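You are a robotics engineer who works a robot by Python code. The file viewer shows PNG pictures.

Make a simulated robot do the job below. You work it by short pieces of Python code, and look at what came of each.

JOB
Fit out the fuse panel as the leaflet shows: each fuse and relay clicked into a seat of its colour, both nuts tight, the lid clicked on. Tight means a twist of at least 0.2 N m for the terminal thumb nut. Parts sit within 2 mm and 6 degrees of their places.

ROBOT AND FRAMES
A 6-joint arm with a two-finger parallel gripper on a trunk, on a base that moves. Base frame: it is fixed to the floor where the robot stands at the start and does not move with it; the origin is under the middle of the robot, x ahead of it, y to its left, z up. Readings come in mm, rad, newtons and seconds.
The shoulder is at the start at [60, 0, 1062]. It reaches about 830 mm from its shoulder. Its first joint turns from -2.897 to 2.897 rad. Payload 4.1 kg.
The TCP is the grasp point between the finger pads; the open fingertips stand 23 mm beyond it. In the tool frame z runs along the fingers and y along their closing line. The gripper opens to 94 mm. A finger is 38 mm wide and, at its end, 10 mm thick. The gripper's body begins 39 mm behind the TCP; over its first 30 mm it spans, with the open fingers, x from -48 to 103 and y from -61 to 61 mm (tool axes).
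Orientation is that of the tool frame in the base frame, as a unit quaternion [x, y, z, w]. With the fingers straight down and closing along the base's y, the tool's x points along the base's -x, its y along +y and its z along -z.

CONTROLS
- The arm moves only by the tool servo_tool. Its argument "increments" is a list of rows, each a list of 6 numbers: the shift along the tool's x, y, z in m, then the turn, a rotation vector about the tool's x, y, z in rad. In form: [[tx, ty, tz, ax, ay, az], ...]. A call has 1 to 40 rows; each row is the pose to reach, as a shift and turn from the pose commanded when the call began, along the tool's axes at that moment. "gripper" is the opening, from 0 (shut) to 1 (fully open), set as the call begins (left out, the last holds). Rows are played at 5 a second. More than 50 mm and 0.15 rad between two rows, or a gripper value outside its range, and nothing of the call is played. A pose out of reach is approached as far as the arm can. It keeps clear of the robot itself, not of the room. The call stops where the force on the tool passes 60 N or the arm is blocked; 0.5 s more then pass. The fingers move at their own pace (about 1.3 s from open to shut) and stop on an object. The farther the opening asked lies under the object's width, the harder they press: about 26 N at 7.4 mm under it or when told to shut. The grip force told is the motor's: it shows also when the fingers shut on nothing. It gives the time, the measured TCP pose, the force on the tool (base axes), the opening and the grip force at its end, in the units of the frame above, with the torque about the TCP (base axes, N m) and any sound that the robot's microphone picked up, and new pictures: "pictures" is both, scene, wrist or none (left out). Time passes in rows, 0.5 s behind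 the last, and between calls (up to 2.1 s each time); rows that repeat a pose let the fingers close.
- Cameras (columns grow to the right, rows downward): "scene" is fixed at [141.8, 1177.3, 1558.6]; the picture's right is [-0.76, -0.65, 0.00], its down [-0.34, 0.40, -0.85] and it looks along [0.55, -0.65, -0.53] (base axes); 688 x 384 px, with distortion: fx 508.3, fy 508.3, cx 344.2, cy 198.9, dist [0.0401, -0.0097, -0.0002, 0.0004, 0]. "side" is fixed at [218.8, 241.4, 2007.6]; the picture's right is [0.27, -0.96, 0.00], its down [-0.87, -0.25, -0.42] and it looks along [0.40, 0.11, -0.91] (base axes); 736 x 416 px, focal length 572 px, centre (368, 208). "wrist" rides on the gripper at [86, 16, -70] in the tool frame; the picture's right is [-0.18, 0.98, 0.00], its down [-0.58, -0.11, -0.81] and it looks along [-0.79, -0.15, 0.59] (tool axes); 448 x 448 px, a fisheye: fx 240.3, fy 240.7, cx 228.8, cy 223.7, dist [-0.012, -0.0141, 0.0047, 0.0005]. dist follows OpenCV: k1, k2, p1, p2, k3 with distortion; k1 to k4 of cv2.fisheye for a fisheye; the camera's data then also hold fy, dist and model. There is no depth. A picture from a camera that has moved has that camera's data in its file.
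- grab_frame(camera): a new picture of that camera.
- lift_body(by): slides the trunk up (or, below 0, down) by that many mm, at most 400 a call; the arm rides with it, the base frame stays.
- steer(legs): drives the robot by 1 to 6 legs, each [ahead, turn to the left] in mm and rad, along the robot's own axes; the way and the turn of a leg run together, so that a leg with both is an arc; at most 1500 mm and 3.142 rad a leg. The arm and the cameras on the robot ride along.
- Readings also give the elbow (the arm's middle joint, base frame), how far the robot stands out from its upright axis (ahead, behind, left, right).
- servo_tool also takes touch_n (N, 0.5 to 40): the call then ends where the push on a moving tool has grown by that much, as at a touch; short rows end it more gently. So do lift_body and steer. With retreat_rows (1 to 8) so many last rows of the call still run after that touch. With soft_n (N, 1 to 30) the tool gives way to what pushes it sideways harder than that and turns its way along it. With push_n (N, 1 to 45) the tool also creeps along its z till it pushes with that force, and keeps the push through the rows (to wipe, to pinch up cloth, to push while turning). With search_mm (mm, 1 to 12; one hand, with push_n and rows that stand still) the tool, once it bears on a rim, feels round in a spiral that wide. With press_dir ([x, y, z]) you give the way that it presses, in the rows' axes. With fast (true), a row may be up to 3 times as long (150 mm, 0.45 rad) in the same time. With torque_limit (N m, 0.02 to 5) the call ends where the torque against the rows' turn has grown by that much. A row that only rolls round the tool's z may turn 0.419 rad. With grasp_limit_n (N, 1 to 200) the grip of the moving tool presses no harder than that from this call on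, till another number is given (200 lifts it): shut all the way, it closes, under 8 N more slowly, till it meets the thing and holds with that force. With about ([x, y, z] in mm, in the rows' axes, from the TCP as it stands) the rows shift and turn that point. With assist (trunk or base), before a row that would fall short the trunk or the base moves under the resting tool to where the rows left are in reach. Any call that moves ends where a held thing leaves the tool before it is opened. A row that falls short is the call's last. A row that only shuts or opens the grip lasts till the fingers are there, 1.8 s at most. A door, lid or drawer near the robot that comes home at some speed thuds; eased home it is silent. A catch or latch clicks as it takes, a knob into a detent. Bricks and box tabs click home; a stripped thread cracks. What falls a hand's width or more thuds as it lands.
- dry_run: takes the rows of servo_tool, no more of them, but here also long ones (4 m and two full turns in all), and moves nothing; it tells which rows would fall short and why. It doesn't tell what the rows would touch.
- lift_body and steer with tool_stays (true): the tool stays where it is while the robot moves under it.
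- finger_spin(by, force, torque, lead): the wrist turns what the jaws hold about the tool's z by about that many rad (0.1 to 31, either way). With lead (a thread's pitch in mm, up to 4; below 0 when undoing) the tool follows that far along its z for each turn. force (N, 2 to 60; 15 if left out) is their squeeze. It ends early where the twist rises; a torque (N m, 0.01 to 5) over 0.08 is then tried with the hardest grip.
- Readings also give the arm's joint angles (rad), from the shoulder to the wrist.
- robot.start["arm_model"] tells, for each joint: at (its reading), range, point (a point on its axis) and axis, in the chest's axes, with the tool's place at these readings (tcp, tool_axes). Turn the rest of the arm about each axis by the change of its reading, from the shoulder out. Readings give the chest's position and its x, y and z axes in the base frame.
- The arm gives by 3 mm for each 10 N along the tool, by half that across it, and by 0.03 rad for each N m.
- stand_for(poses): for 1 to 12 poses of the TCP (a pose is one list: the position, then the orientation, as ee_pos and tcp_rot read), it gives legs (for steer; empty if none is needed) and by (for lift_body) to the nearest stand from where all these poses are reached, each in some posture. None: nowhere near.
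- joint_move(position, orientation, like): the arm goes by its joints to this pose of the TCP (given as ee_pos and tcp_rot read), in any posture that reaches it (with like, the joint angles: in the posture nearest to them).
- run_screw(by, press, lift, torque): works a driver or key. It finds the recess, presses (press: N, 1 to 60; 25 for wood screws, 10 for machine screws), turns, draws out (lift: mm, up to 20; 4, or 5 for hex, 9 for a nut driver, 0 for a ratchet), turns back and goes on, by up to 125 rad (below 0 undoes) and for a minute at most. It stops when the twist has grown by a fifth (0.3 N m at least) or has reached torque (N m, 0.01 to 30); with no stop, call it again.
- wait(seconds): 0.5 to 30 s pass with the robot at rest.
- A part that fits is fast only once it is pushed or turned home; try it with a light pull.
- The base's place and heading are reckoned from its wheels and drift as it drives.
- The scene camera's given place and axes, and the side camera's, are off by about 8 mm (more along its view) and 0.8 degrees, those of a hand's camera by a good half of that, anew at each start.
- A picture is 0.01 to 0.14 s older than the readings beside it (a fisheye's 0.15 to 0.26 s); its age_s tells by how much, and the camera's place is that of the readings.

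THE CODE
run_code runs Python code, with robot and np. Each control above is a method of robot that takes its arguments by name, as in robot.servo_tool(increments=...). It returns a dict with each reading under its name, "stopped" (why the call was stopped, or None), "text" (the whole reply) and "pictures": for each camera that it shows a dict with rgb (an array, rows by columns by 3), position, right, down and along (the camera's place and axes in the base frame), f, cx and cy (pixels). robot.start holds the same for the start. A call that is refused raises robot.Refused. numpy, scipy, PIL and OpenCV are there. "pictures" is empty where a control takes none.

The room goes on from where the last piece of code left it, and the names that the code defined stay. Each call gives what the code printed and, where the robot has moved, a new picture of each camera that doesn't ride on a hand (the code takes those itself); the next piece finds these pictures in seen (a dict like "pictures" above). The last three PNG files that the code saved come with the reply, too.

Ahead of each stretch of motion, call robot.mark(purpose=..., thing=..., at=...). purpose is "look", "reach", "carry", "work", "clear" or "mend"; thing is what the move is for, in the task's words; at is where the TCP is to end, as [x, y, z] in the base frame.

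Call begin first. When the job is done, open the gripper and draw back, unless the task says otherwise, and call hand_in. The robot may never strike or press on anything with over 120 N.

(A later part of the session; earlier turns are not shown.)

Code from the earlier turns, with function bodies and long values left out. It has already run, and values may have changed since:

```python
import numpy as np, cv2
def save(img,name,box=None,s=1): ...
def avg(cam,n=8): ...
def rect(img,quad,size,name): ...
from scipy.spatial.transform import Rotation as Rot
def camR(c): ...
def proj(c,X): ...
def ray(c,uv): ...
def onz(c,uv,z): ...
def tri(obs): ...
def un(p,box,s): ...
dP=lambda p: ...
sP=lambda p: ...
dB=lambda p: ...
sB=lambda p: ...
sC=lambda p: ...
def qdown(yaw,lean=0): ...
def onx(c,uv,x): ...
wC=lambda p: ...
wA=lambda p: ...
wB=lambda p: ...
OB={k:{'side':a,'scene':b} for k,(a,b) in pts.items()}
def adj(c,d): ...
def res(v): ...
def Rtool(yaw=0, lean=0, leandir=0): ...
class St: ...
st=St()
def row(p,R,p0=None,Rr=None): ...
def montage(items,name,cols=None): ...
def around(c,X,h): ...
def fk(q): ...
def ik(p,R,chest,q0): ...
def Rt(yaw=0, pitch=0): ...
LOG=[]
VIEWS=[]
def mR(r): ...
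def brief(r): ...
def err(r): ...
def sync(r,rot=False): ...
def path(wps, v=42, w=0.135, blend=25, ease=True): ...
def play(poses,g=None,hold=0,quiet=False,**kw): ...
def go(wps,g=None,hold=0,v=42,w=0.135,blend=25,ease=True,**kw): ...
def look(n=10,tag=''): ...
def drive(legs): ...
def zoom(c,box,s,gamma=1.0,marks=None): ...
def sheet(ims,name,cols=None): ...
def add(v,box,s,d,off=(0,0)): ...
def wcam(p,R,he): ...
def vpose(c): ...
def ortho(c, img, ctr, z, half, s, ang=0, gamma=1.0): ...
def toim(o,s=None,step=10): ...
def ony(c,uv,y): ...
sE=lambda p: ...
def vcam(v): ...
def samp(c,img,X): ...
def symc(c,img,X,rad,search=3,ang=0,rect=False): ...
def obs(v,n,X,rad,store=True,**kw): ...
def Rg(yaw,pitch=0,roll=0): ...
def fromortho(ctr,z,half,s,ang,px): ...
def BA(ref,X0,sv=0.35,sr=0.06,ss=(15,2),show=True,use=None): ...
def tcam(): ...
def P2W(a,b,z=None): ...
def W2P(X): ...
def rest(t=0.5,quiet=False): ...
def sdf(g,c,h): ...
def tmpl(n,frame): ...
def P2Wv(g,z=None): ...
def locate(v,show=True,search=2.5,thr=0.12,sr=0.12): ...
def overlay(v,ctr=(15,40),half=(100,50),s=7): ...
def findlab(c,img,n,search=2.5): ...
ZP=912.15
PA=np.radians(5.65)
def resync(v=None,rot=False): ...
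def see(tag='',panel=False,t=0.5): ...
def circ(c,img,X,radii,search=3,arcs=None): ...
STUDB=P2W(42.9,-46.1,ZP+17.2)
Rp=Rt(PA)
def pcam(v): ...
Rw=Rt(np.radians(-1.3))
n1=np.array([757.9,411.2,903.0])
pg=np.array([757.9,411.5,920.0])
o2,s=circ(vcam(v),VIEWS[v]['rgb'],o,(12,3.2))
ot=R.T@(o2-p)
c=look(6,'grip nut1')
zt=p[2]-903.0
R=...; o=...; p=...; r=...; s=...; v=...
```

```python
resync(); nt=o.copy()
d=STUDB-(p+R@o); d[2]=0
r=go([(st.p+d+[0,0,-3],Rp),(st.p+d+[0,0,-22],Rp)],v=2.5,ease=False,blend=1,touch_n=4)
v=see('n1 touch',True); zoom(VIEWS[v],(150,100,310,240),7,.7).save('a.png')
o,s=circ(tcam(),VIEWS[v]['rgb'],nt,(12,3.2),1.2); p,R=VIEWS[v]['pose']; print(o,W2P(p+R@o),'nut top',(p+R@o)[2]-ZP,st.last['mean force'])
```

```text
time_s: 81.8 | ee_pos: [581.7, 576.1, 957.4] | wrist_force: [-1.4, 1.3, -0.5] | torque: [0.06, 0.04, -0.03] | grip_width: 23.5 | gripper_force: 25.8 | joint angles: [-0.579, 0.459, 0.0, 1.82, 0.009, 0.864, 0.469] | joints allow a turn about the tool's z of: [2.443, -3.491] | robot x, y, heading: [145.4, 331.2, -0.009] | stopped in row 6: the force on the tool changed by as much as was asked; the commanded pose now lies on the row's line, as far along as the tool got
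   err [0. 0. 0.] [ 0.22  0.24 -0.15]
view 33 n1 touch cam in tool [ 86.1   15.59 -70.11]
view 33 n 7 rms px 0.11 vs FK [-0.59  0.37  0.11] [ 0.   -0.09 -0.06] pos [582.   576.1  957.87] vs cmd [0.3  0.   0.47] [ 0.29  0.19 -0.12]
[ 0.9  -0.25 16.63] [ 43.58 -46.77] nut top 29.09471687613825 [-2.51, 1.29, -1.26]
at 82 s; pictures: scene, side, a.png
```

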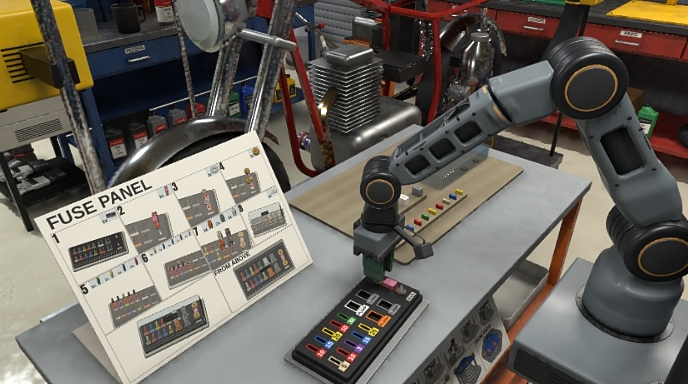

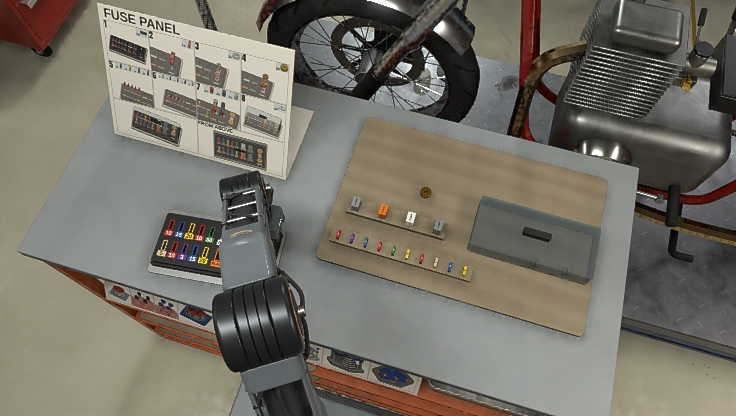

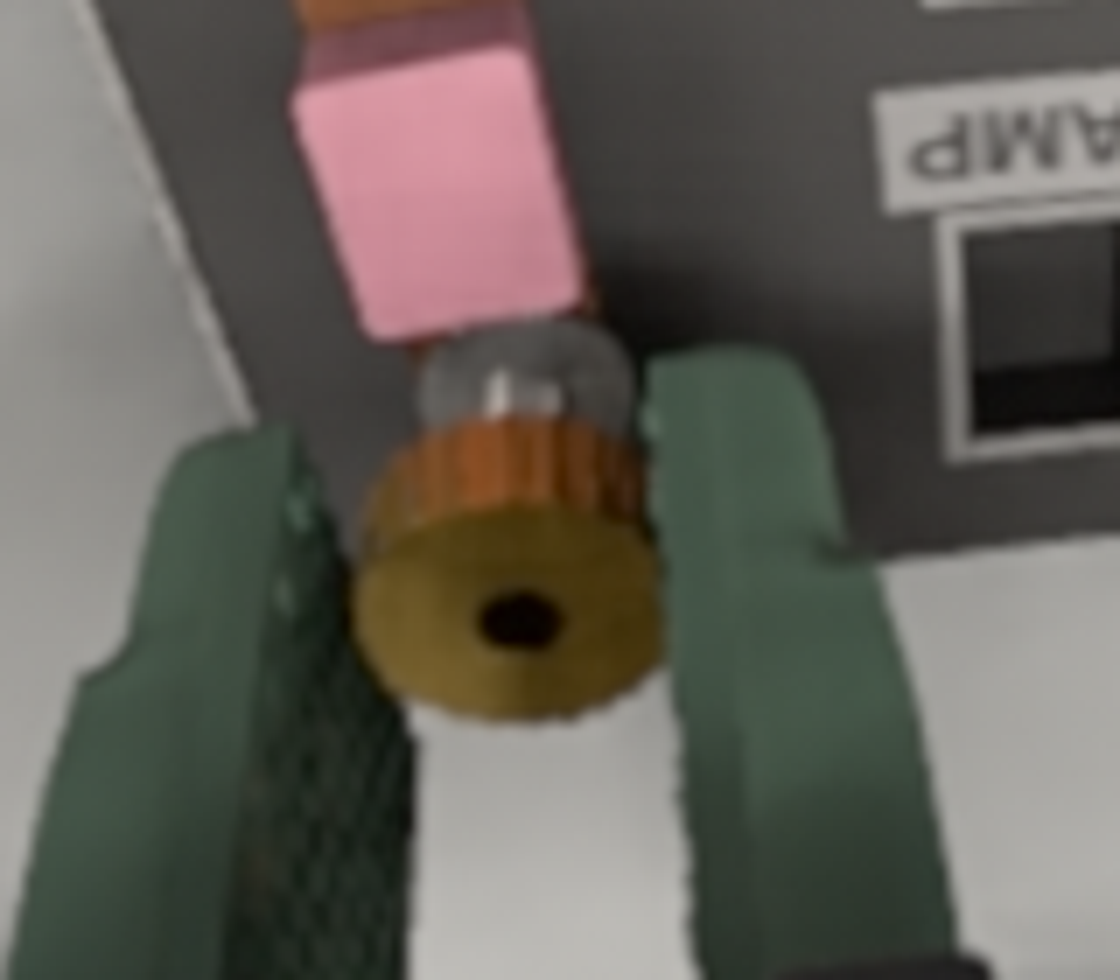

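```python
resync()
robot.mark(purpose='work',thing='terminal thumb nut',at=list(st.p+[0,0,-11]))
ax=p+R@o; d=STUDB-ax; d[2]=0; ax=ax+0.8*d
poses=[]
for a in np.linspace(0,2.2,8)[1:]:
    Ra=Rp@Rot.from_euler('z',a).as_matrix(); poses.append((ax-Ra@o,Ra))
r=play(poses,push_n=3,torque_limit=0.15)
v=see('n1 first stroke',True); zoom(VIEWS[v],(0,0,448,448),2.5,.7).save('a.png'); brief(st.last)
o,s=circ(tcam(),VIEWS[v]['rgb'],nt,(12,3.2),1.2); p,R=VIEWS[v].get('pose') or vpose(VIEWS[v]); print(o,W2P(p+R@o),'nut top',(p+R@o)[2]-ZP,st.last['mean force'])
```

```text
time_s: 84.2 | ee_pos: [579.6, 575.7, 950.0] | wrist_force: [-2.5, 1.5, -1.7] | torque: [0.05, 0.0, 0.05] | grip_width: 23.5 | gripper_force: 26.3 | joint angles: [-0.583, 0.466, 0.0, 1.833, 0.005, 0.843, 2.677] | joints allow a turn about the tool's z of: [0.349, -5.585] | robot x, y, heading: [145.4, 331.2, -0.009]
   err [0. 0. 0.] [ 0.2   0.11 -0.17]
view 34 n1 first stroke cam in tool [ 85.59  16.8  -69.71]
view 34 n 5 rms px 0.12 vs FK [0.9  0.07 0.4 ] [ 0.03 -0.12  0.02] pos [581.04 575.72 950.51] vs cmd [1.44 0.02 0.51] [ 0.14  0.11 -0.36]
time_s: 84.7 | ee_pos: [579.6, 575.7, 950.0] | wrist_force: [-2.8, 1.3, -2.2] | mean force: [-2.55, 2.25, -2.63] | torque: [0.02, -0.05, 0.06] | grip_width: 23.5 | gripper_force: 26.2 | joint angles: [-0.583, 0.468, 0.0, 1.833, 0.005, 0.843, 2.681] | robot x, y, heading: [145.4, 331.2, -0.009]
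[ 1.28 -0.14 16.63] [ 44.15 -45.74] nut top 21.73807622150514 [-2.55, 2.25, -2.63]
at 85 s; pictures: scene, side, a.png
```

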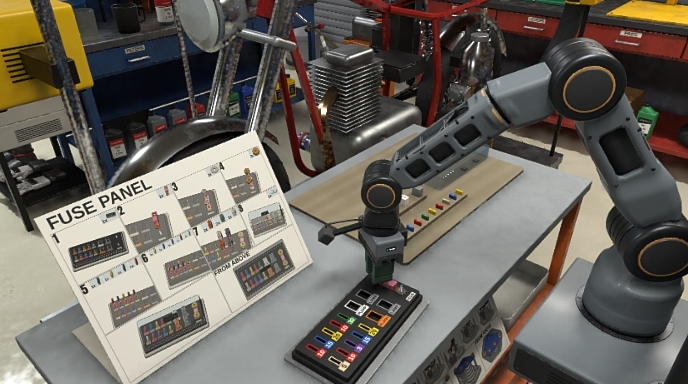

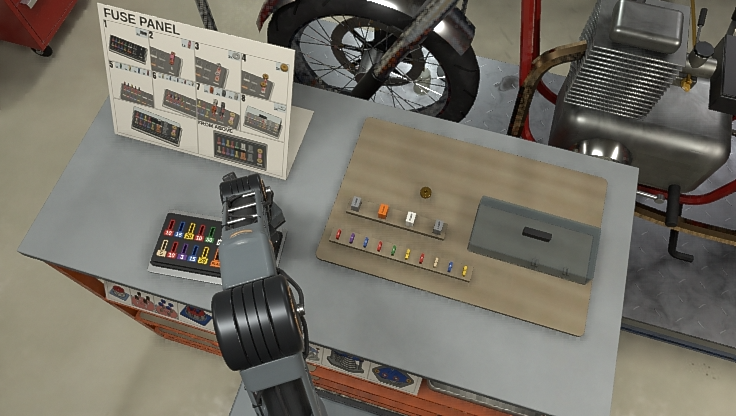

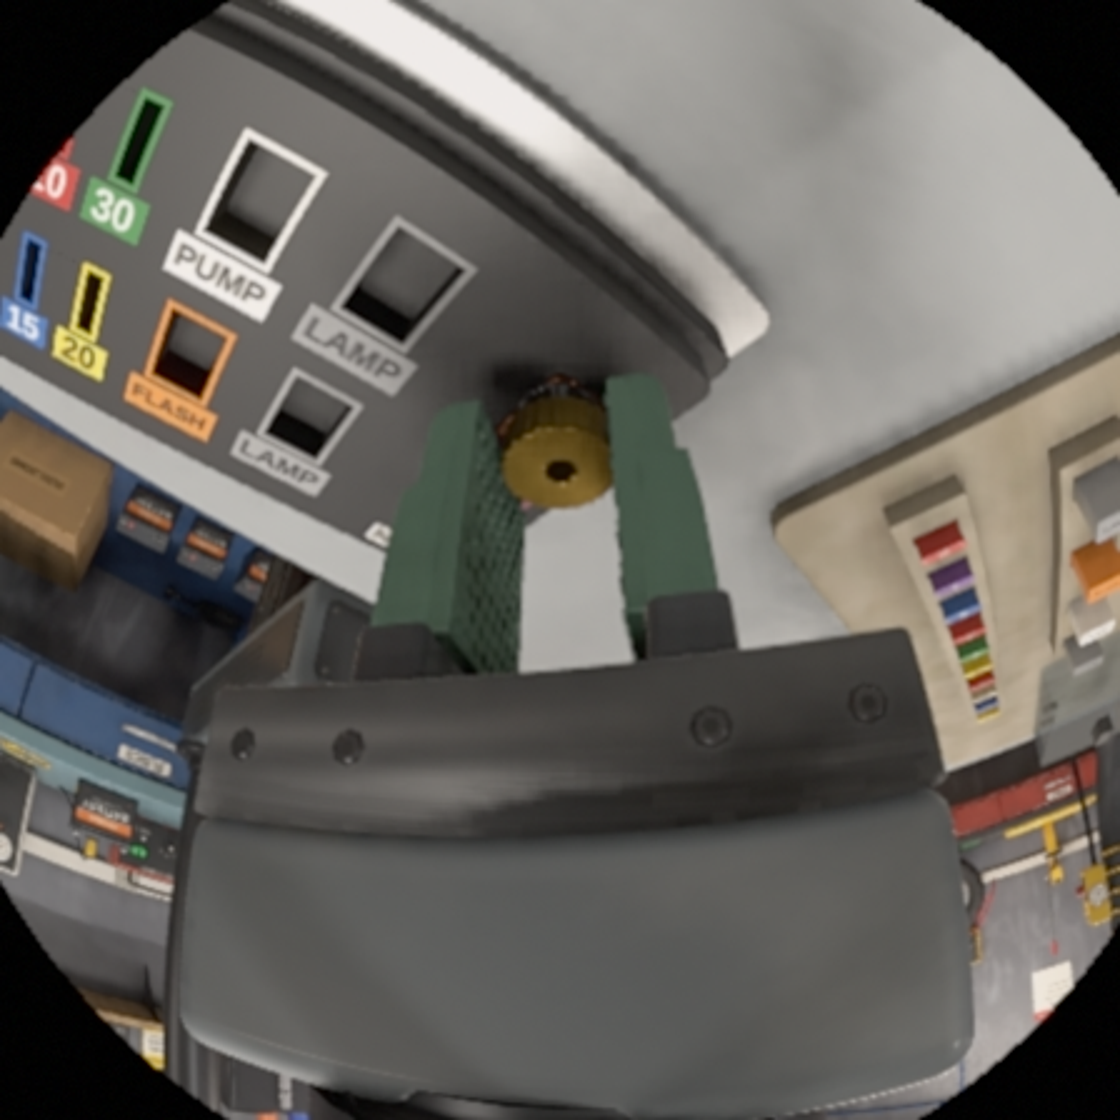

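```python
for w in (27,28,32,33):
    oo,s=circ(pcam(w),VIEWS[w]['rgb'],P2W(-7.9,-46,ZP+3.6),(9,),1.6); print(w,'front washer',W2P(oo),s)
oo,s=circ(pcam(32),VIEWS[32]['rgb'],P2W(42.9,-46,ZP+3.6),(9,),1.6); print('back washer',W2P(oo),s)
resync(); d=STUDB-st.p; d[2]=0; print(d)
r=play([(st.p+0.8*d,st.R)])
r=robot.finger_spin(by=12,force=15,torque=0.3,lead=0.5); st.last=r; LOG.append(r); print(r['text']); sync(r,True)
v=see('n1 spin1',True); zoom(VIEWS[v],(0,0,448,448),2.5,.7).save('a.png')
```

```text
27 front washer [ -7.26 -46.01] 9.2362060546875
28 front washer [ -7.26 -45.98] 8.8424072265625
32 front washer [ -7.25 -45.95] 8.871468544006348
33 front washer [ -7.21 -46.02] 8.853944778442383
back washer [ 42.48 -45.81] 6.196225643157959
[-0.71  0.73  0.  ]
time_s: 85.1 | ee_pos: [579.6, 575.7, 950.0] | wrist_force: [-3.0, -1.3, -2.2] | torque: [-0.06, 0.01, 0.02] | grip_width: 23.5 | gripper_force: 26.0 | joint angles: [-0.585, 0.468, 0.0, 1.831, 0.003, 0.845, 2.683] | joints allow a turn about the tool's z of: [0.349, -5.585] | robot x, y, heading: [145.4, 331.2, -0.009]
   err [-0.87 -0.6  -0.51] [-0.01  0.26 -0.27]
time_s: 131.0
ee_pos: [580.0, 576.1, 948.0]
tcp_rot: [0.698, 0.717, -0.007, 0.002]
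wrist_force: [-0.2, -0.6, 0.1]
mean force: [-0.14, -0.38, -0.05]
torque: [-0.04, -0.01, 0.0]
grip_width: 37.8
gripper_force: 0.2
joint angles: [-0.59, 0.478, 0.0, 1.822, -0.01, 0.853, 2.135]
elbow: [351.5, 427.9, 1324.8]
trunk travel left (down, up): [-492.0, 98.0]
robot x, y, heading: [145.4, 331.2, -0.009]
stands out: [492.0, 259.0, 366.0, 268.0]
chest position: [145.1, 330.3, 1061.9]
chest axes: [[1.0, -0.0068, 0.0], [0.0068, 1.0, -0.0001], [0.0, 0.0001, 1.0]]
fingers rolled: 12.008
strokes: 5
view 35 n1 spin1 cam in tool [ 86.38  17.45 -69.62]
view 35 n 4 rms px 0.08 vs FK [ 0.66 -0.35 -0.29] [ 0.05 -0.04 -0.11] pos [581.2  576.92 948.36] vs cmd [1.2  0.82 0.36] [ 0.07 -0.13 -0.17]
at 132 s; pictures: scene, side, a.png
```

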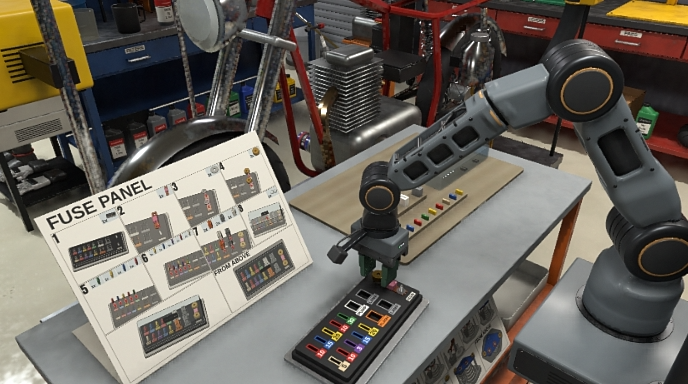

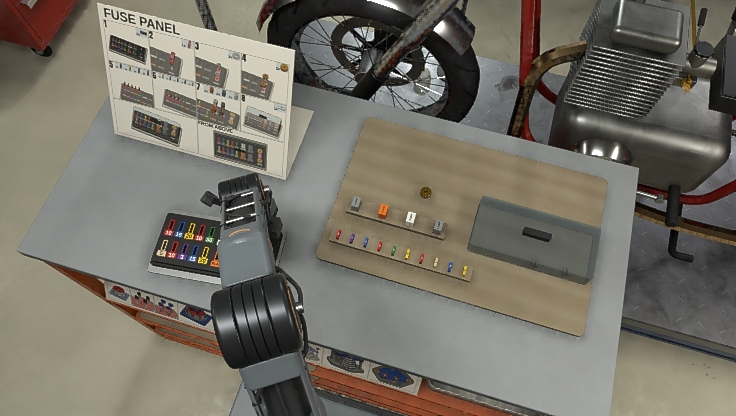

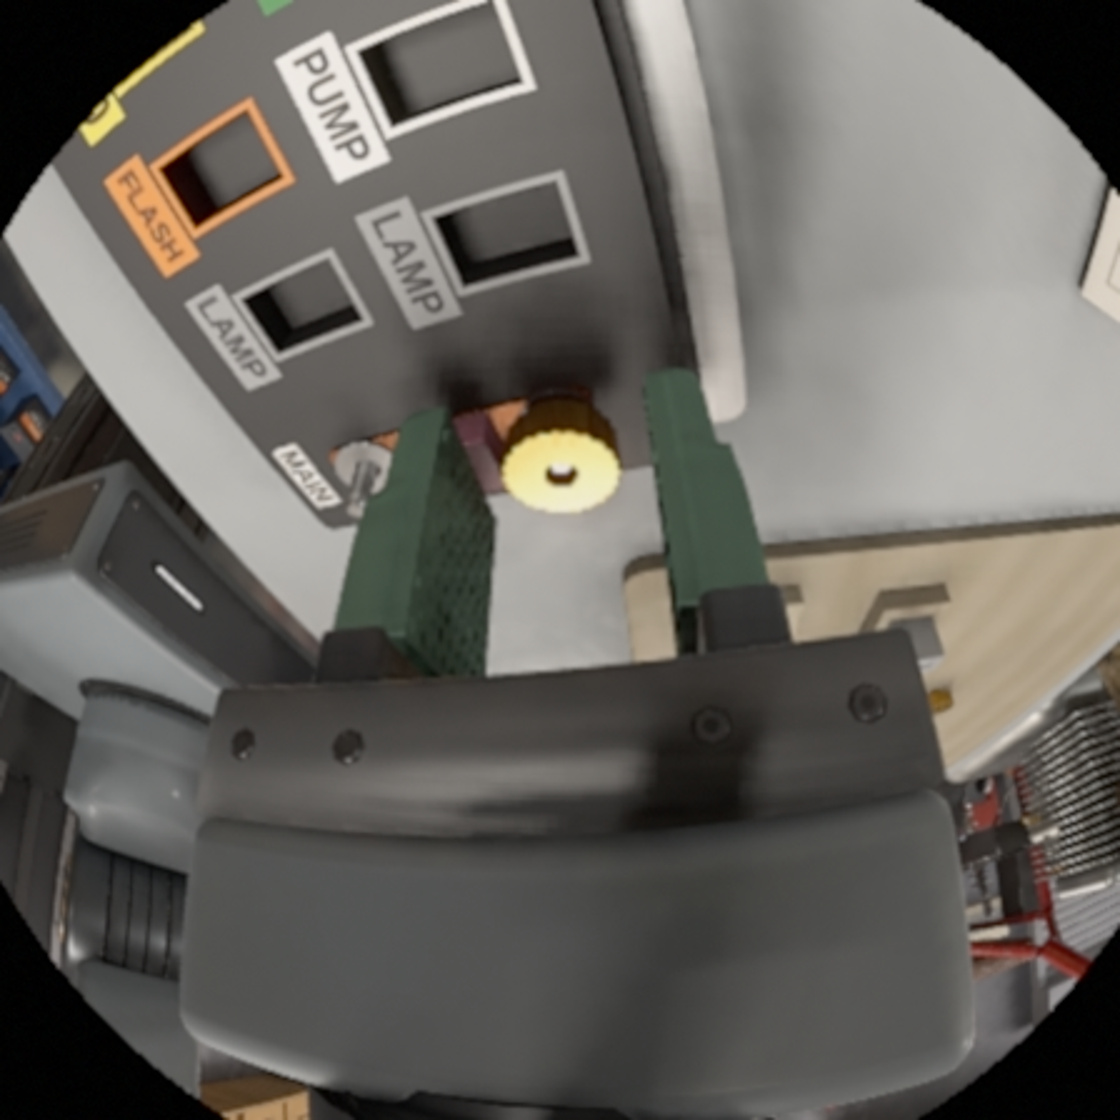

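```python
def nuttop(v,ab,h0):
    c=pcam(v); best=[]
    for h in (h0-1,h0+1):
        o,s=circ(c,VIEWS[v]['rgb'],P2W(*ab,ZP+h),(12,3.2),2.4); best.append((h,W2P(o)))
    (h1,p1),(h2,p2)=best; dv=(p2-p1)/(h2-h1); t=((np.array(ab)-p1)@dv)/(dv@dv); return h1+t,p1+dv*t
print(nuttop(35,(42.9,-46.0),19.5))
h,_=nuttop(35,(42.9,-46.0),19.5)
sheet([toim(ortho(pcam(35),VIEWS[35]['rgb'],P2W(42.9,-46),ZP+h,25,12,PA,.7),12,step=3),zoom(VIEWS[35],(170,135,280,225),7,.6)],'a.png')
```

```text
(np.float64(19.286149977733377), array([ 43.43, -46.15]))
at 132 s; pictures: a.png
```

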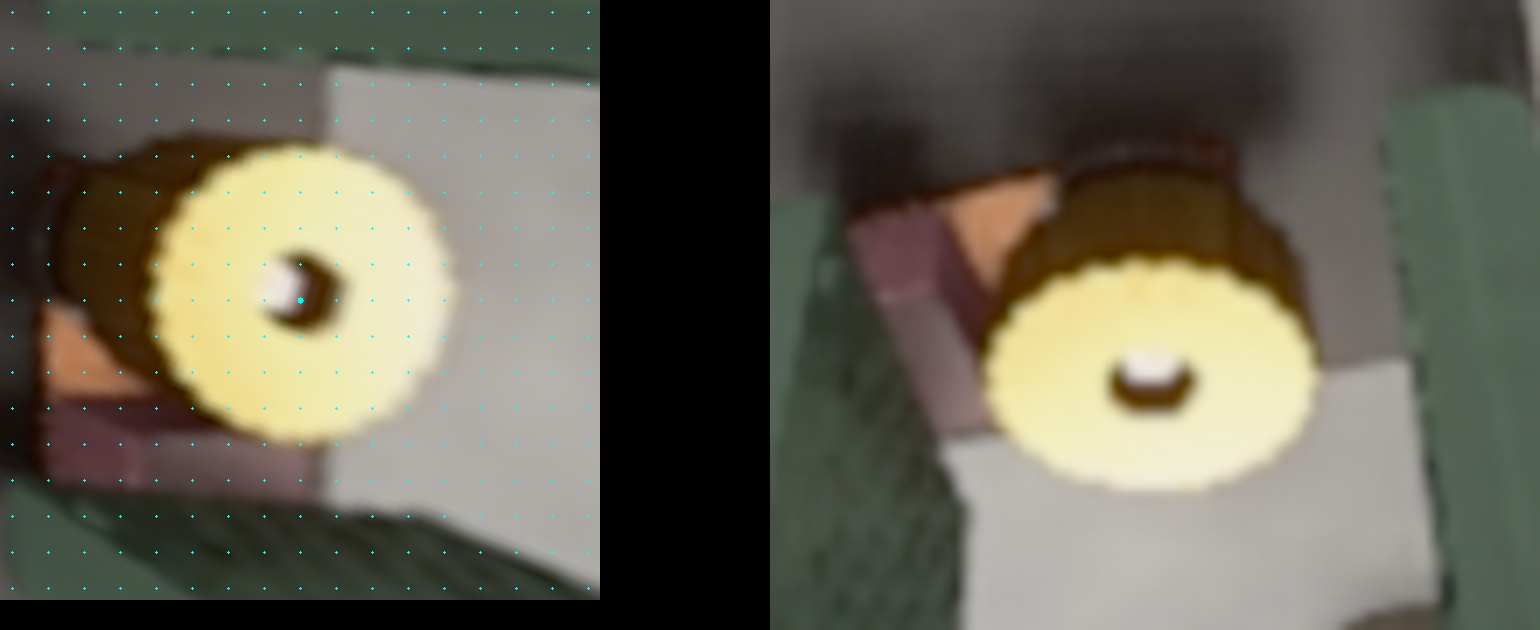

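```python
STUDF=P2W(-7.45,-46.0,ZP+17.2); STUDB=P2W(43.3,-46.05,ZP+17.2)
resync(); st.R=VIEWS[35]['pose'][1]
yaw=np.arctan2(-st.R[1,0],-st.R[0,0]); print(np.degrees(yaw))
d=STUDB-st.p; d[2]=1.7; print(d)
r=play([(st.p+d,Rt(yaw))])
v=see('n1 raised',True); p,R=VIEWS[v]['pose']; print(W2P(p),'tips',p[2]-23-ZP)
```

```text
-88.63419753437095
[-0.48 -0.38  1.7 ]
time_s: 132.2 | ee_pos: [580.3, 576.3, 950.9] | wrist_force: [-0.3, -0.6, 0.3] | torque: [0.02, -0.04, -0.04] | grip_width: 37.8 | gripper_force: 0.1 | joint angles: [-0.585, 0.466, 0.0, 1.834, 0.003, 0.841, 2.121] | joints allow a turn about the tool's z of: [0.873, -5.061] | robot x, y, heading: [145.4, 331.2, -0.009]
   err [-0.42 -0.24  0.84] [0.08 0.08 0.09]
view 36 n1 raised cam in tool [ 85.27  17.77 -70.8 ]
view 36 n 4 rms px 0.09 vs FK [0.68 0.31 0.25] [ 0.09 -0.04 -0.09] pos [580.78 576.68 950.36] vs cmd [0.06 0.14 0.3 ] [ 0.18  0.05 -0.01]
[ 43.37 -45.91] tips 15.209328990765243
at 133 s; pictures: scene, side
```

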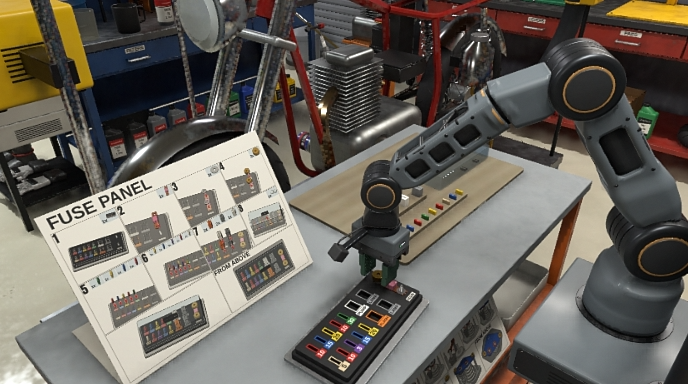

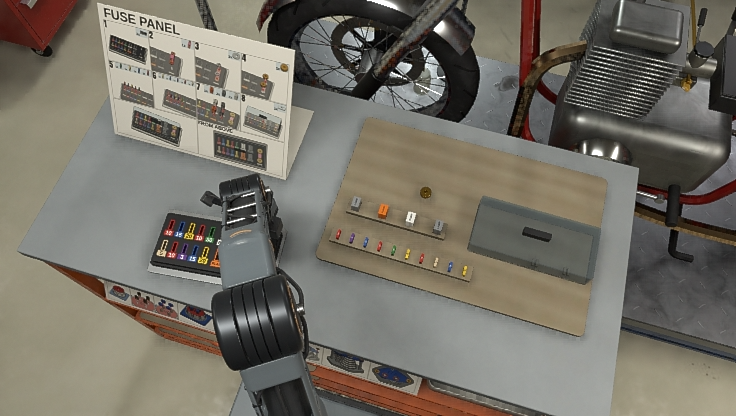

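```python
resync()
robot.mark(purpose='work',thing='terminal thumb nut',at=list(st.p+[0,0,-1.6]))
r=robot.finger_spin(by=18,force=18,torque=0.3,lead=0.7); st.last=r; LOG.append(r); print(r['text']); sync(r,True)
v=see('n1 spin2',True); zoom(VIEWS[v],(0,0,448,448),2.5,.7).save('a.png')
if 'pose' in VIEWS[v]:
    print(nuttop(v,(43.3,-46.05),17.5),'tips',VIEWS[v]['pose'][0][2]-23-ZP)
```

```text
time_s: 199.7
ee_pos: [580.7, 577.4, 946.4]
tcp_rot: [0.344, 0.939, -0.002, -0.004]
wrist_force: [-0.1, 1.4, -0.4]
mean force: [-0.18, 0.08, 0.14]
torque: [0.0, 0.02, 0.02]
grip_width: 38.2
gripper_force: 0.1
joint angles: [-0.585, 0.48, 0.0, 1.826, 0.005, 0.845, 1.274]
elbow: [354.5, 424.6, 1325.3]
trunk travel left (down, up): [-492.0, 98.0]
robot x, y, heading: [145.4, 331.2, -0.009]
stands out: [492.0, 259.0, 345.0, 268.0]
chest position: [145.1, 330.3, 1061.9]
chest axes: [[1.0, -0.0069, 0.0], [0.0069, 1.0, -0.0001], [0.0, 0.0001, 1.0]]
fingers rolled: 17.994
strokes: 7
view 37 n1 spin2 cam in tool [ 84.53  15.62 -70.69]
view 37 n 3 rms px 0.15 vs FK [ 0.62 -0.06  0.26] [ 0.03 -0.01 -0.32] pos [581.03 576.83 946.9 ] vs cmd [ 0.33 -0.57  0.5 ] [-0.02  0.05 -0.13]
(np.float64(17.04270368148206), array([ 43.31, -46.05])) tips 11.752726711695345
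at 200 s; pictures: scene, side, a.png
```

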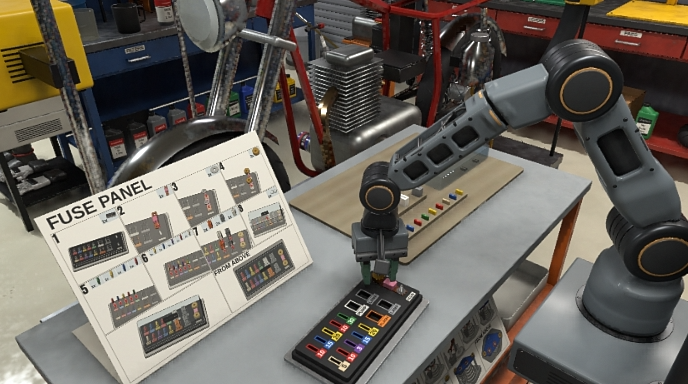

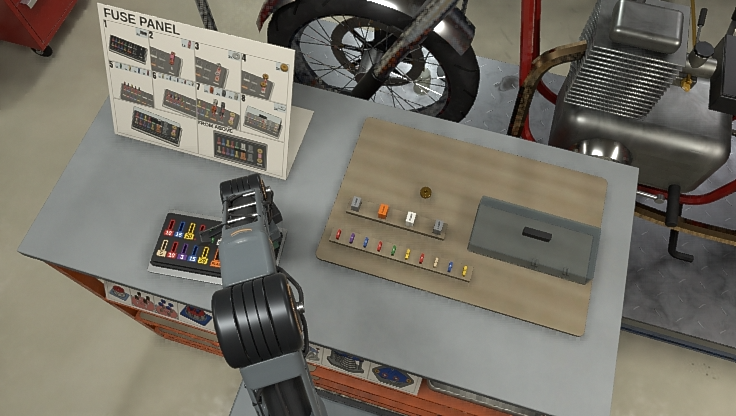

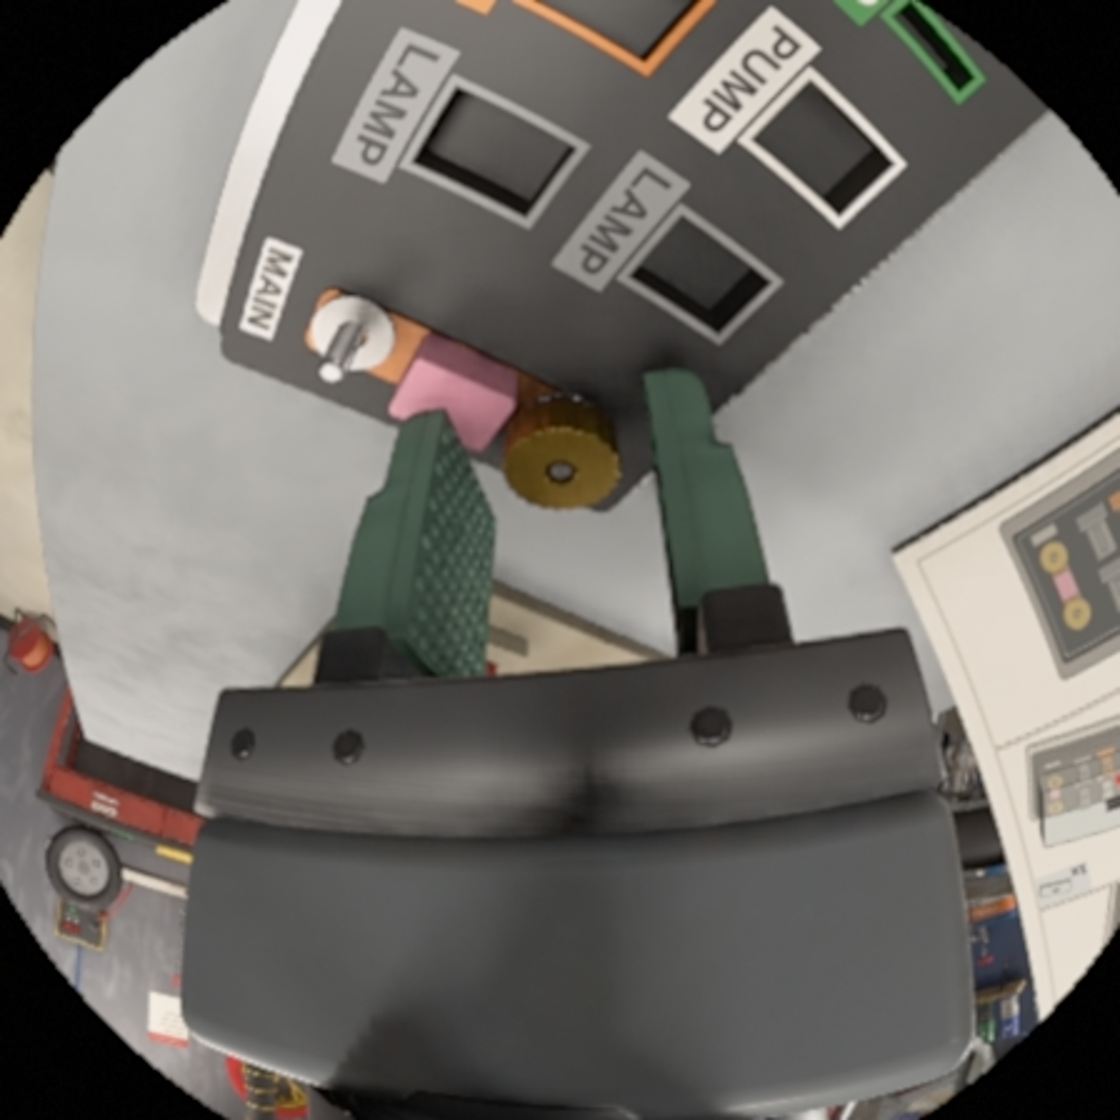

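```python
resync(); st.R=VIEWS[-1]['pose'][1]; yaw=np.arctan2(-st.R[1,0],-st.R[0,0]); print(np.degrees(yaw))
d=STUDB-st.p; d[2]=1.4
r=play([(st.p+d,Rt(yaw))],quiet=True)
r=play([(st.p,st.R)],g=0,grasp_limit_n=200)
v=see('n1 regrip',True); p,R=VIEWS[v]['pose']; print('tips',p[2]-23-ZP); brief(st.last); a=zoom(VIEWS[v],(170,135,280,225),7,.6)
Ra=st.R.copy()
r=play([(st.p+[0,0,-t/(2*np.pi)],Ra@Rot.from_euler('z',t).as_matrix()) for t in np.arange(0.1,1.55,0.1)],torque_limit=0.3)
v=see('n1 turn',True); brief(st.last); sheet([a,zoom(VIEWS[v],(170,135,280,225),7,.6)],'a.png')
```

```text
-40.369848246118735
time_s: 201.7 | ee_pos: [579.9, 575.3, 948.5] | wrist_force: [0.6, -0.8, 0.9] | mean force: [-0.08, -0.42, 0.29] | torque: [-0.06, 0.06, 0.02] | grip_width: 23.7 | gripper_force: 26.4 | joint angles: [-0.586, 0.473, 0.0, 1.831, -0.005, 0.838, 1.285] | joints allow a turn about the tool's z of: [1.745, -4.189] | robot x, y, heading: [145.4, 331.2, -0.009]
   err [-0.82 -1.24  0.2 ] [-0.15 -0.07  0.13]
view 38 n1 regrip cam in tool [ 86.08  16.39 -69.84]
view 38 n 3 rms px 0.14 vs FK [0.11 0.19 0.01] [ 0.03 -0.   -0.15] pos [581.13 576.44 948.43] vs cmd [ 0.41 -0.1   0.12] [-0.16 -0.1  -0.01]
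tips 13.276963818051968
time_s: 202.2 | ee_pos: [579.9, 575.3, 948.5] | wrist_force: [0.1, -0.8, 0.0] | mean force: [-0.54, -0.5, 0.34] | torque: [-0.11, 0.04, 0.02] | grip_width: 23.7 | gripper_force: 26.3 | joint angles: [-0.586, 0.473, 0.0, 1.831, -0.005, 0.838, 1.285] | robot x, y, heading: [145.4, 331.2, -0.009]
time_s: 207.9 | ee_pos: [580.1, 577.6, 948.0] | wrist_force: [-0.5, -0.4, 0.0] | torque: [-0.01, 0.02, 0.05] | grip_width: 23.4 | gripper_force: 26.3 | joint angles: [-0.586, 0.473, 0.0, 1.831, 0.0, 0.838, 2.782] | joints allow a turn about the tool's z of: [0.175, -5.76] | robot x, y, heading: [145.4, 331.2, -0.009]
   err [-0.62  1.06 -0.06] [ 0.15 -0.05  0.06]
view 39 n1 turn cam in tool [ 86.69  17.11 -70.68]
view 39 n 7 rms px 0.09 vs FK [1.15 0.29 0.1 ] [ 0.01 -0.16  0.01] pos [581.81 577.09 948.51] vs cmd [1.09 0.55 0.45] [-0.01 -0.15  0.12]
time_s: 208.4 | ee_pos: [580.1, 577.6, 948.0] | wrist_force: [-0.3, -0.4, 0.3] | mean force: [0.15, -0.31, 0.09] | torque: [-0.04, -0.07, 0.1] | grip_width: 23.4 | gripper_force: 25.9 | joint angles: [-0.586, 0.473, 0.0, 1.831, 0.0, 0.838, 2.782] | robot x, y, heading: [145.4, 331.2, -0.009]
at 208 s; pictures: scene, side, a.png
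```

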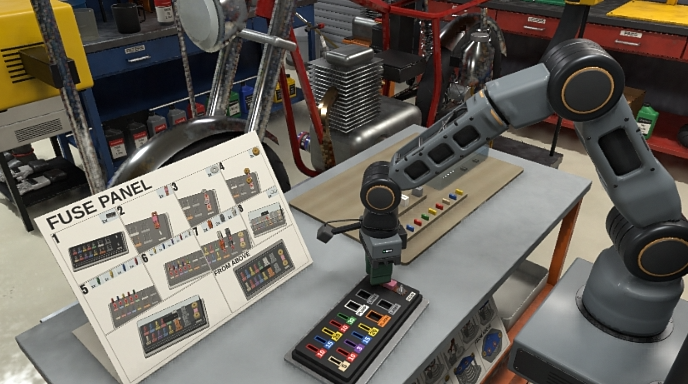

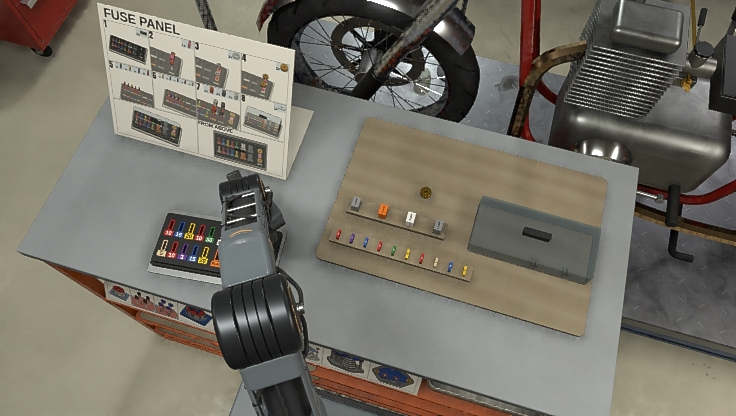

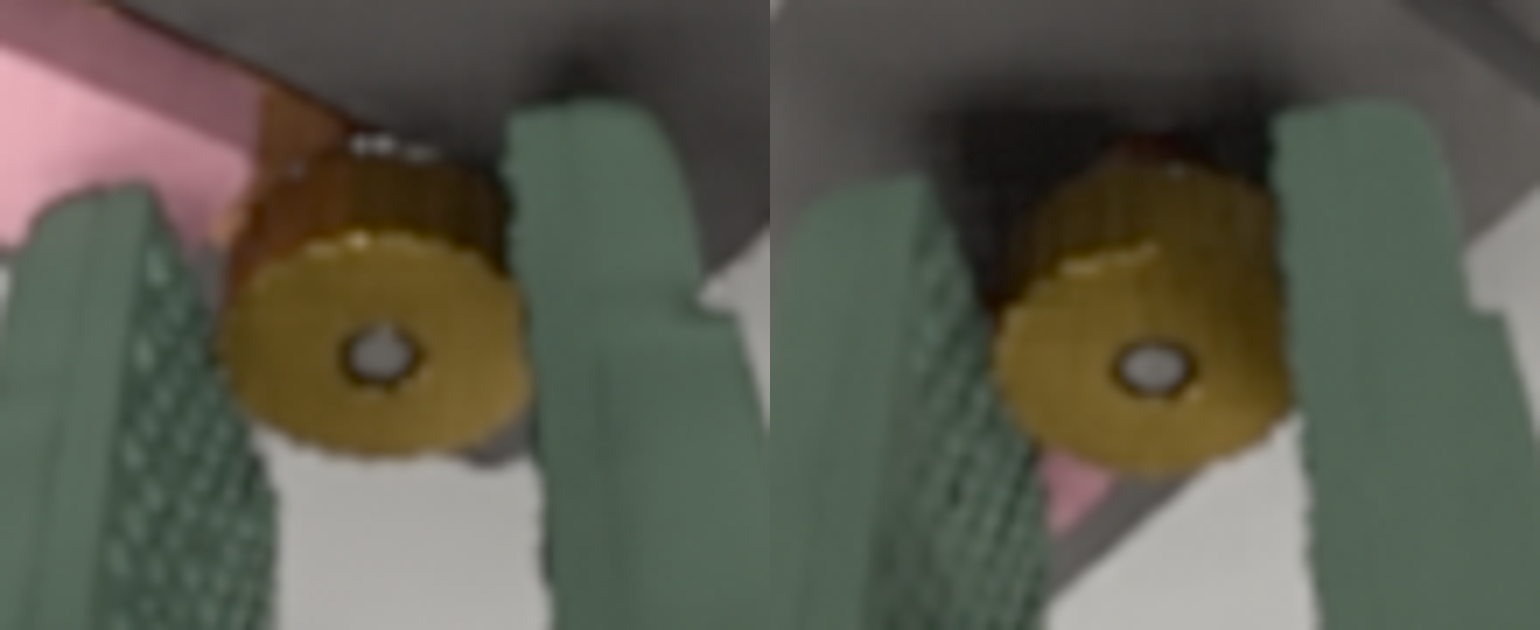

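```python
def twist(n=6):
    T=[];F=[]
    for i in range(n):
        r=rest(0.5,True); T.append(r['torque']); F.append(r['mean force'])
    print('torque',np.mean(T,0),'+-',np.std(T,0)/np.sqrt(n),'force',np.mean(F,0),'grip',r['grip_width'],r['gripper_force']); return np.mean(T,0)
twist(8)
for w in (36,37,38,39): print(w,nuttop(w,(43.3,-46.05),17.5 if w>36 else 19.3))
print('idle torque z',np.array([r['torque'] for r in LOG[:30]]).mean(0),np.array([r['torque'] for r in LOG[:30]]).std(0))
sheet([toim(ortho(pcam(w),VIEWS[w]['rgb'],P2W(43.3,-46.05),ZP+17,20,12,PA,.6)) for w in (37,38,39)],'a.png')
zoom(VIEWS[37],(170,135,280,225),12,.5).save('b.png')
```

```text
torque [ 0.01 -0.03  0.04] +- [0.01 0.02 0.01] force [ 1.12  0.82 -0.17] grip 23.4 26.5
36 (np.float64(19.29526051996121), array([ 43.4 , -46.08]))
37 (np.float64(17.04270368148206), array([ 43.31, -46.05]))
38 (np.float64(17.167603878129718), array([ 43.24, -46.09]))
39 (np.float64(17.231358131344194), array([ 43.3 , -46.04]))
idle torque z [ 0.01  0.   -0.  ] [0.03 0.02 0.02]
at 212 s; pictures: scene, side, a.png, b.png
```

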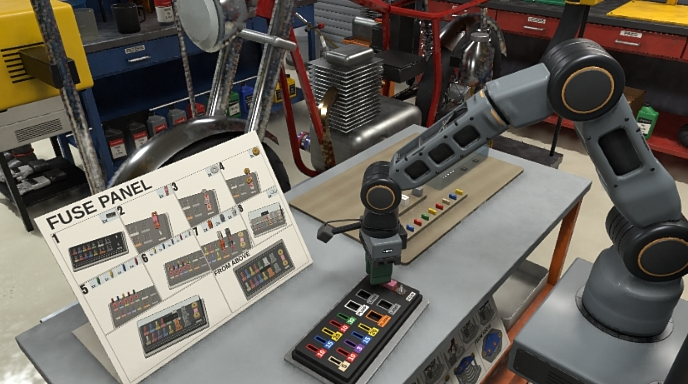

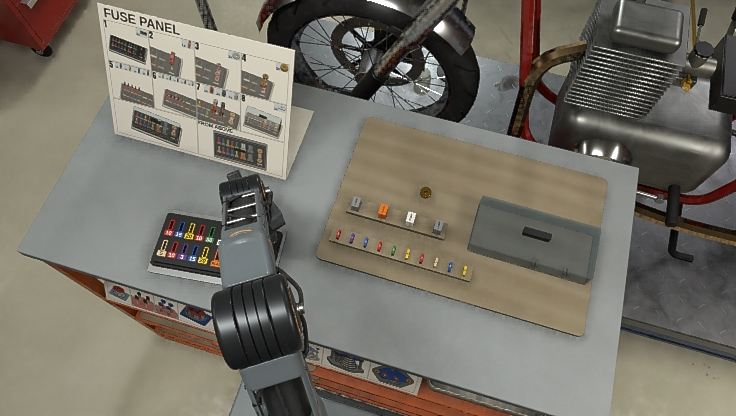

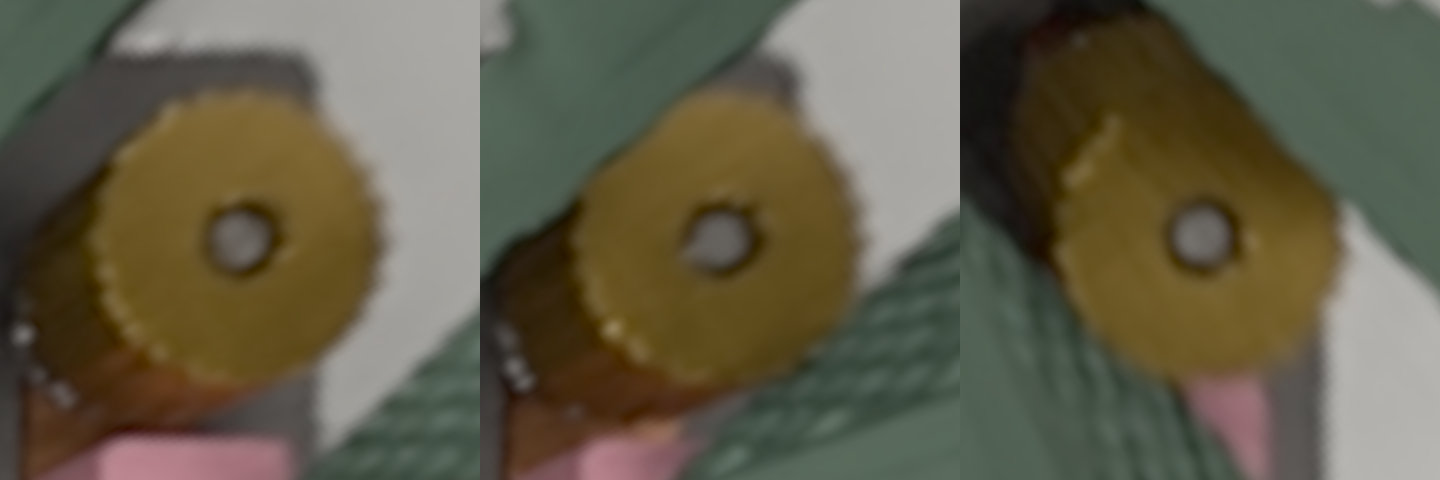

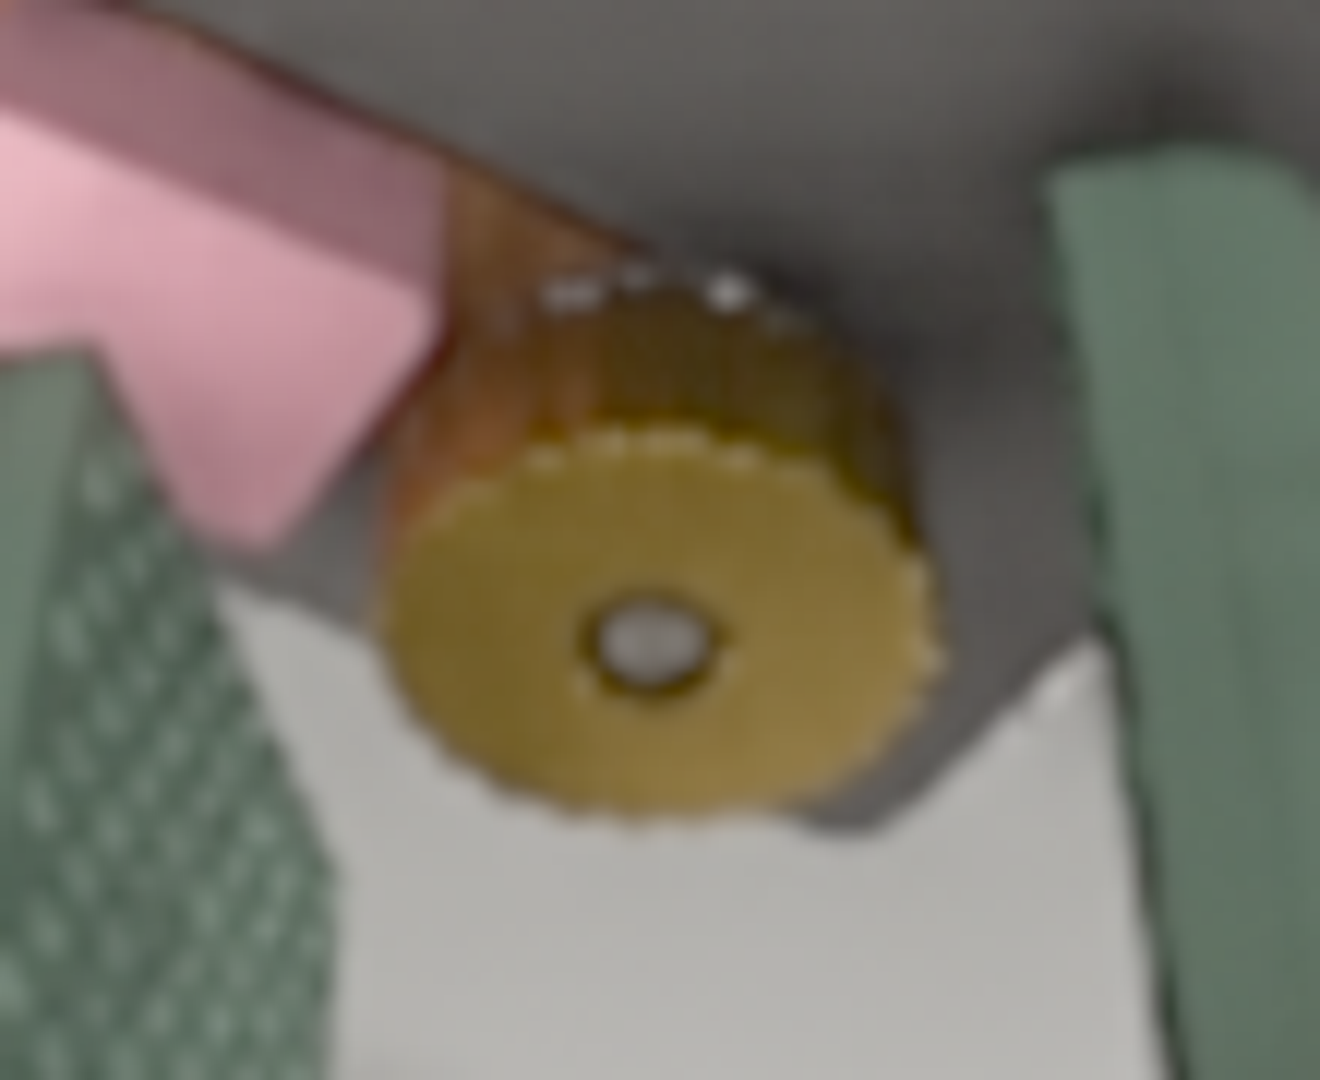

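```python
Ra=st.R.copy()
r=play([(st.p,Ra@Rot.from_euler('z',t).as_matrix()) for t in (0.04,0.08,0.12,0.16)],torque_limit=0.17)
print(r['stopped'])
```

```text
time_s: 214.1 | ee_pos: [579.1, 576.2, 948.3] | wrist_force: [0.4, -0.1, 0.0] | torque: [0.01, 0.03, -0.1] | grip_width: 23.4 | gripper_force: 26.2 | joint angles: [-0.586, 0.471, 0.0, 1.834, -0.002, 0.834, 2.894] | joints allow a turn about the tool's z of: [0.0, -5.76] | robot x, y, heading: [145.4, 331.2, -0.009] | stopped in row 4: the torque grew by the amount asked; the commanded pose is now the measured one
   err [0. 0. 0.] [0. 0. 0.]
stopped in row 4: the torque grew by the amount asked; the commanded pose is now the measured one
at 214 s; pictures: scene, side
```

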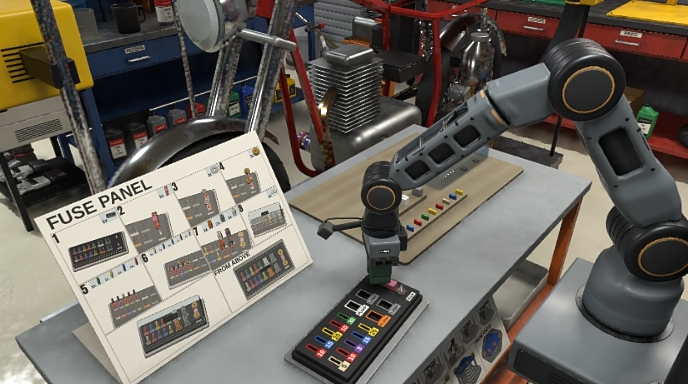

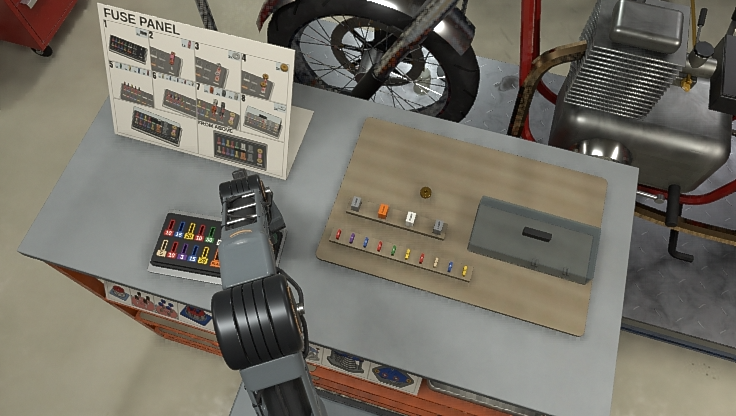

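```python
def yawof(R): return np.arctan2(-R[1,0],-R[0,0])
p,R=vpose(dict(q=st.last['joint angles'],stand=3)); st.p=p+[0.8,0.2,0.1]; st.R=R
y0=yawof(R); print(np.degrees(y0))
r=play([(st.p,st.R)],g=32,quiet=True)
ctr=np.array([STUDB[0],STUDB[1],st.p[2]+0.5])
ys=np.linspace(y0,PA+0.12,8)[1:]
r=play([(ctr,Rt(y)) for y in ys]+[(ctr-[0,0,2.5],Rt(ys[-1])),(ctr-[0,0,5],Rt(ys[-1]))])
v=see('n1 straddle',True); p,R=VIEWS[v]['pose']; print(W2P(p),'tips',p[2]-23-ZP,np.degrees(yawof(R)-PA),nuttop(v,(43.3,-46.05),17.2)); zoom(VIEWS[v],(150,100,310,240),7,.7).save('a.png')
```

```text
-132.53980079659854
time_s: 217.4 | ee_pos: [578.3, 576.2, 942.8] | wrist_force: [0.4, 0.1, 0.3] | torque: [-0.01, 0.01, 0.02] | grip_width: 31.8 | gripper_force: 0.0 | joint angles: [-0.586, 0.478, 0.0, 1.841, 0.003, 0.82, 0.356] | joints allow a turn about the tool's z of: [2.618, -3.316] | robot x, y, heading: [145.4, 331.2, -0.009]
   err [-2.42 -0.34 -1.29] [0.23 0.02 0.22]
view 40 n1 straddle cam in tool [ 84.29  15.9  -70.67]
view 40 n 7 rms px 0.11 vs FK [-0.57 -0.09 -0.24] [ 0.04 -0.05 -0.11] pos [578.89 576.39 943.21] vs cmd [-1.83 -0.14 -0.88] [ 0.22 -0.1  -0.07]
[ 41.47 -46.01] tips 8.057984977385217 6.809345487138083 (np.float64(17.153166462162297), array([ 43.28, -46.22]))
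at 218 s; pictures: scene, side, a.png
```

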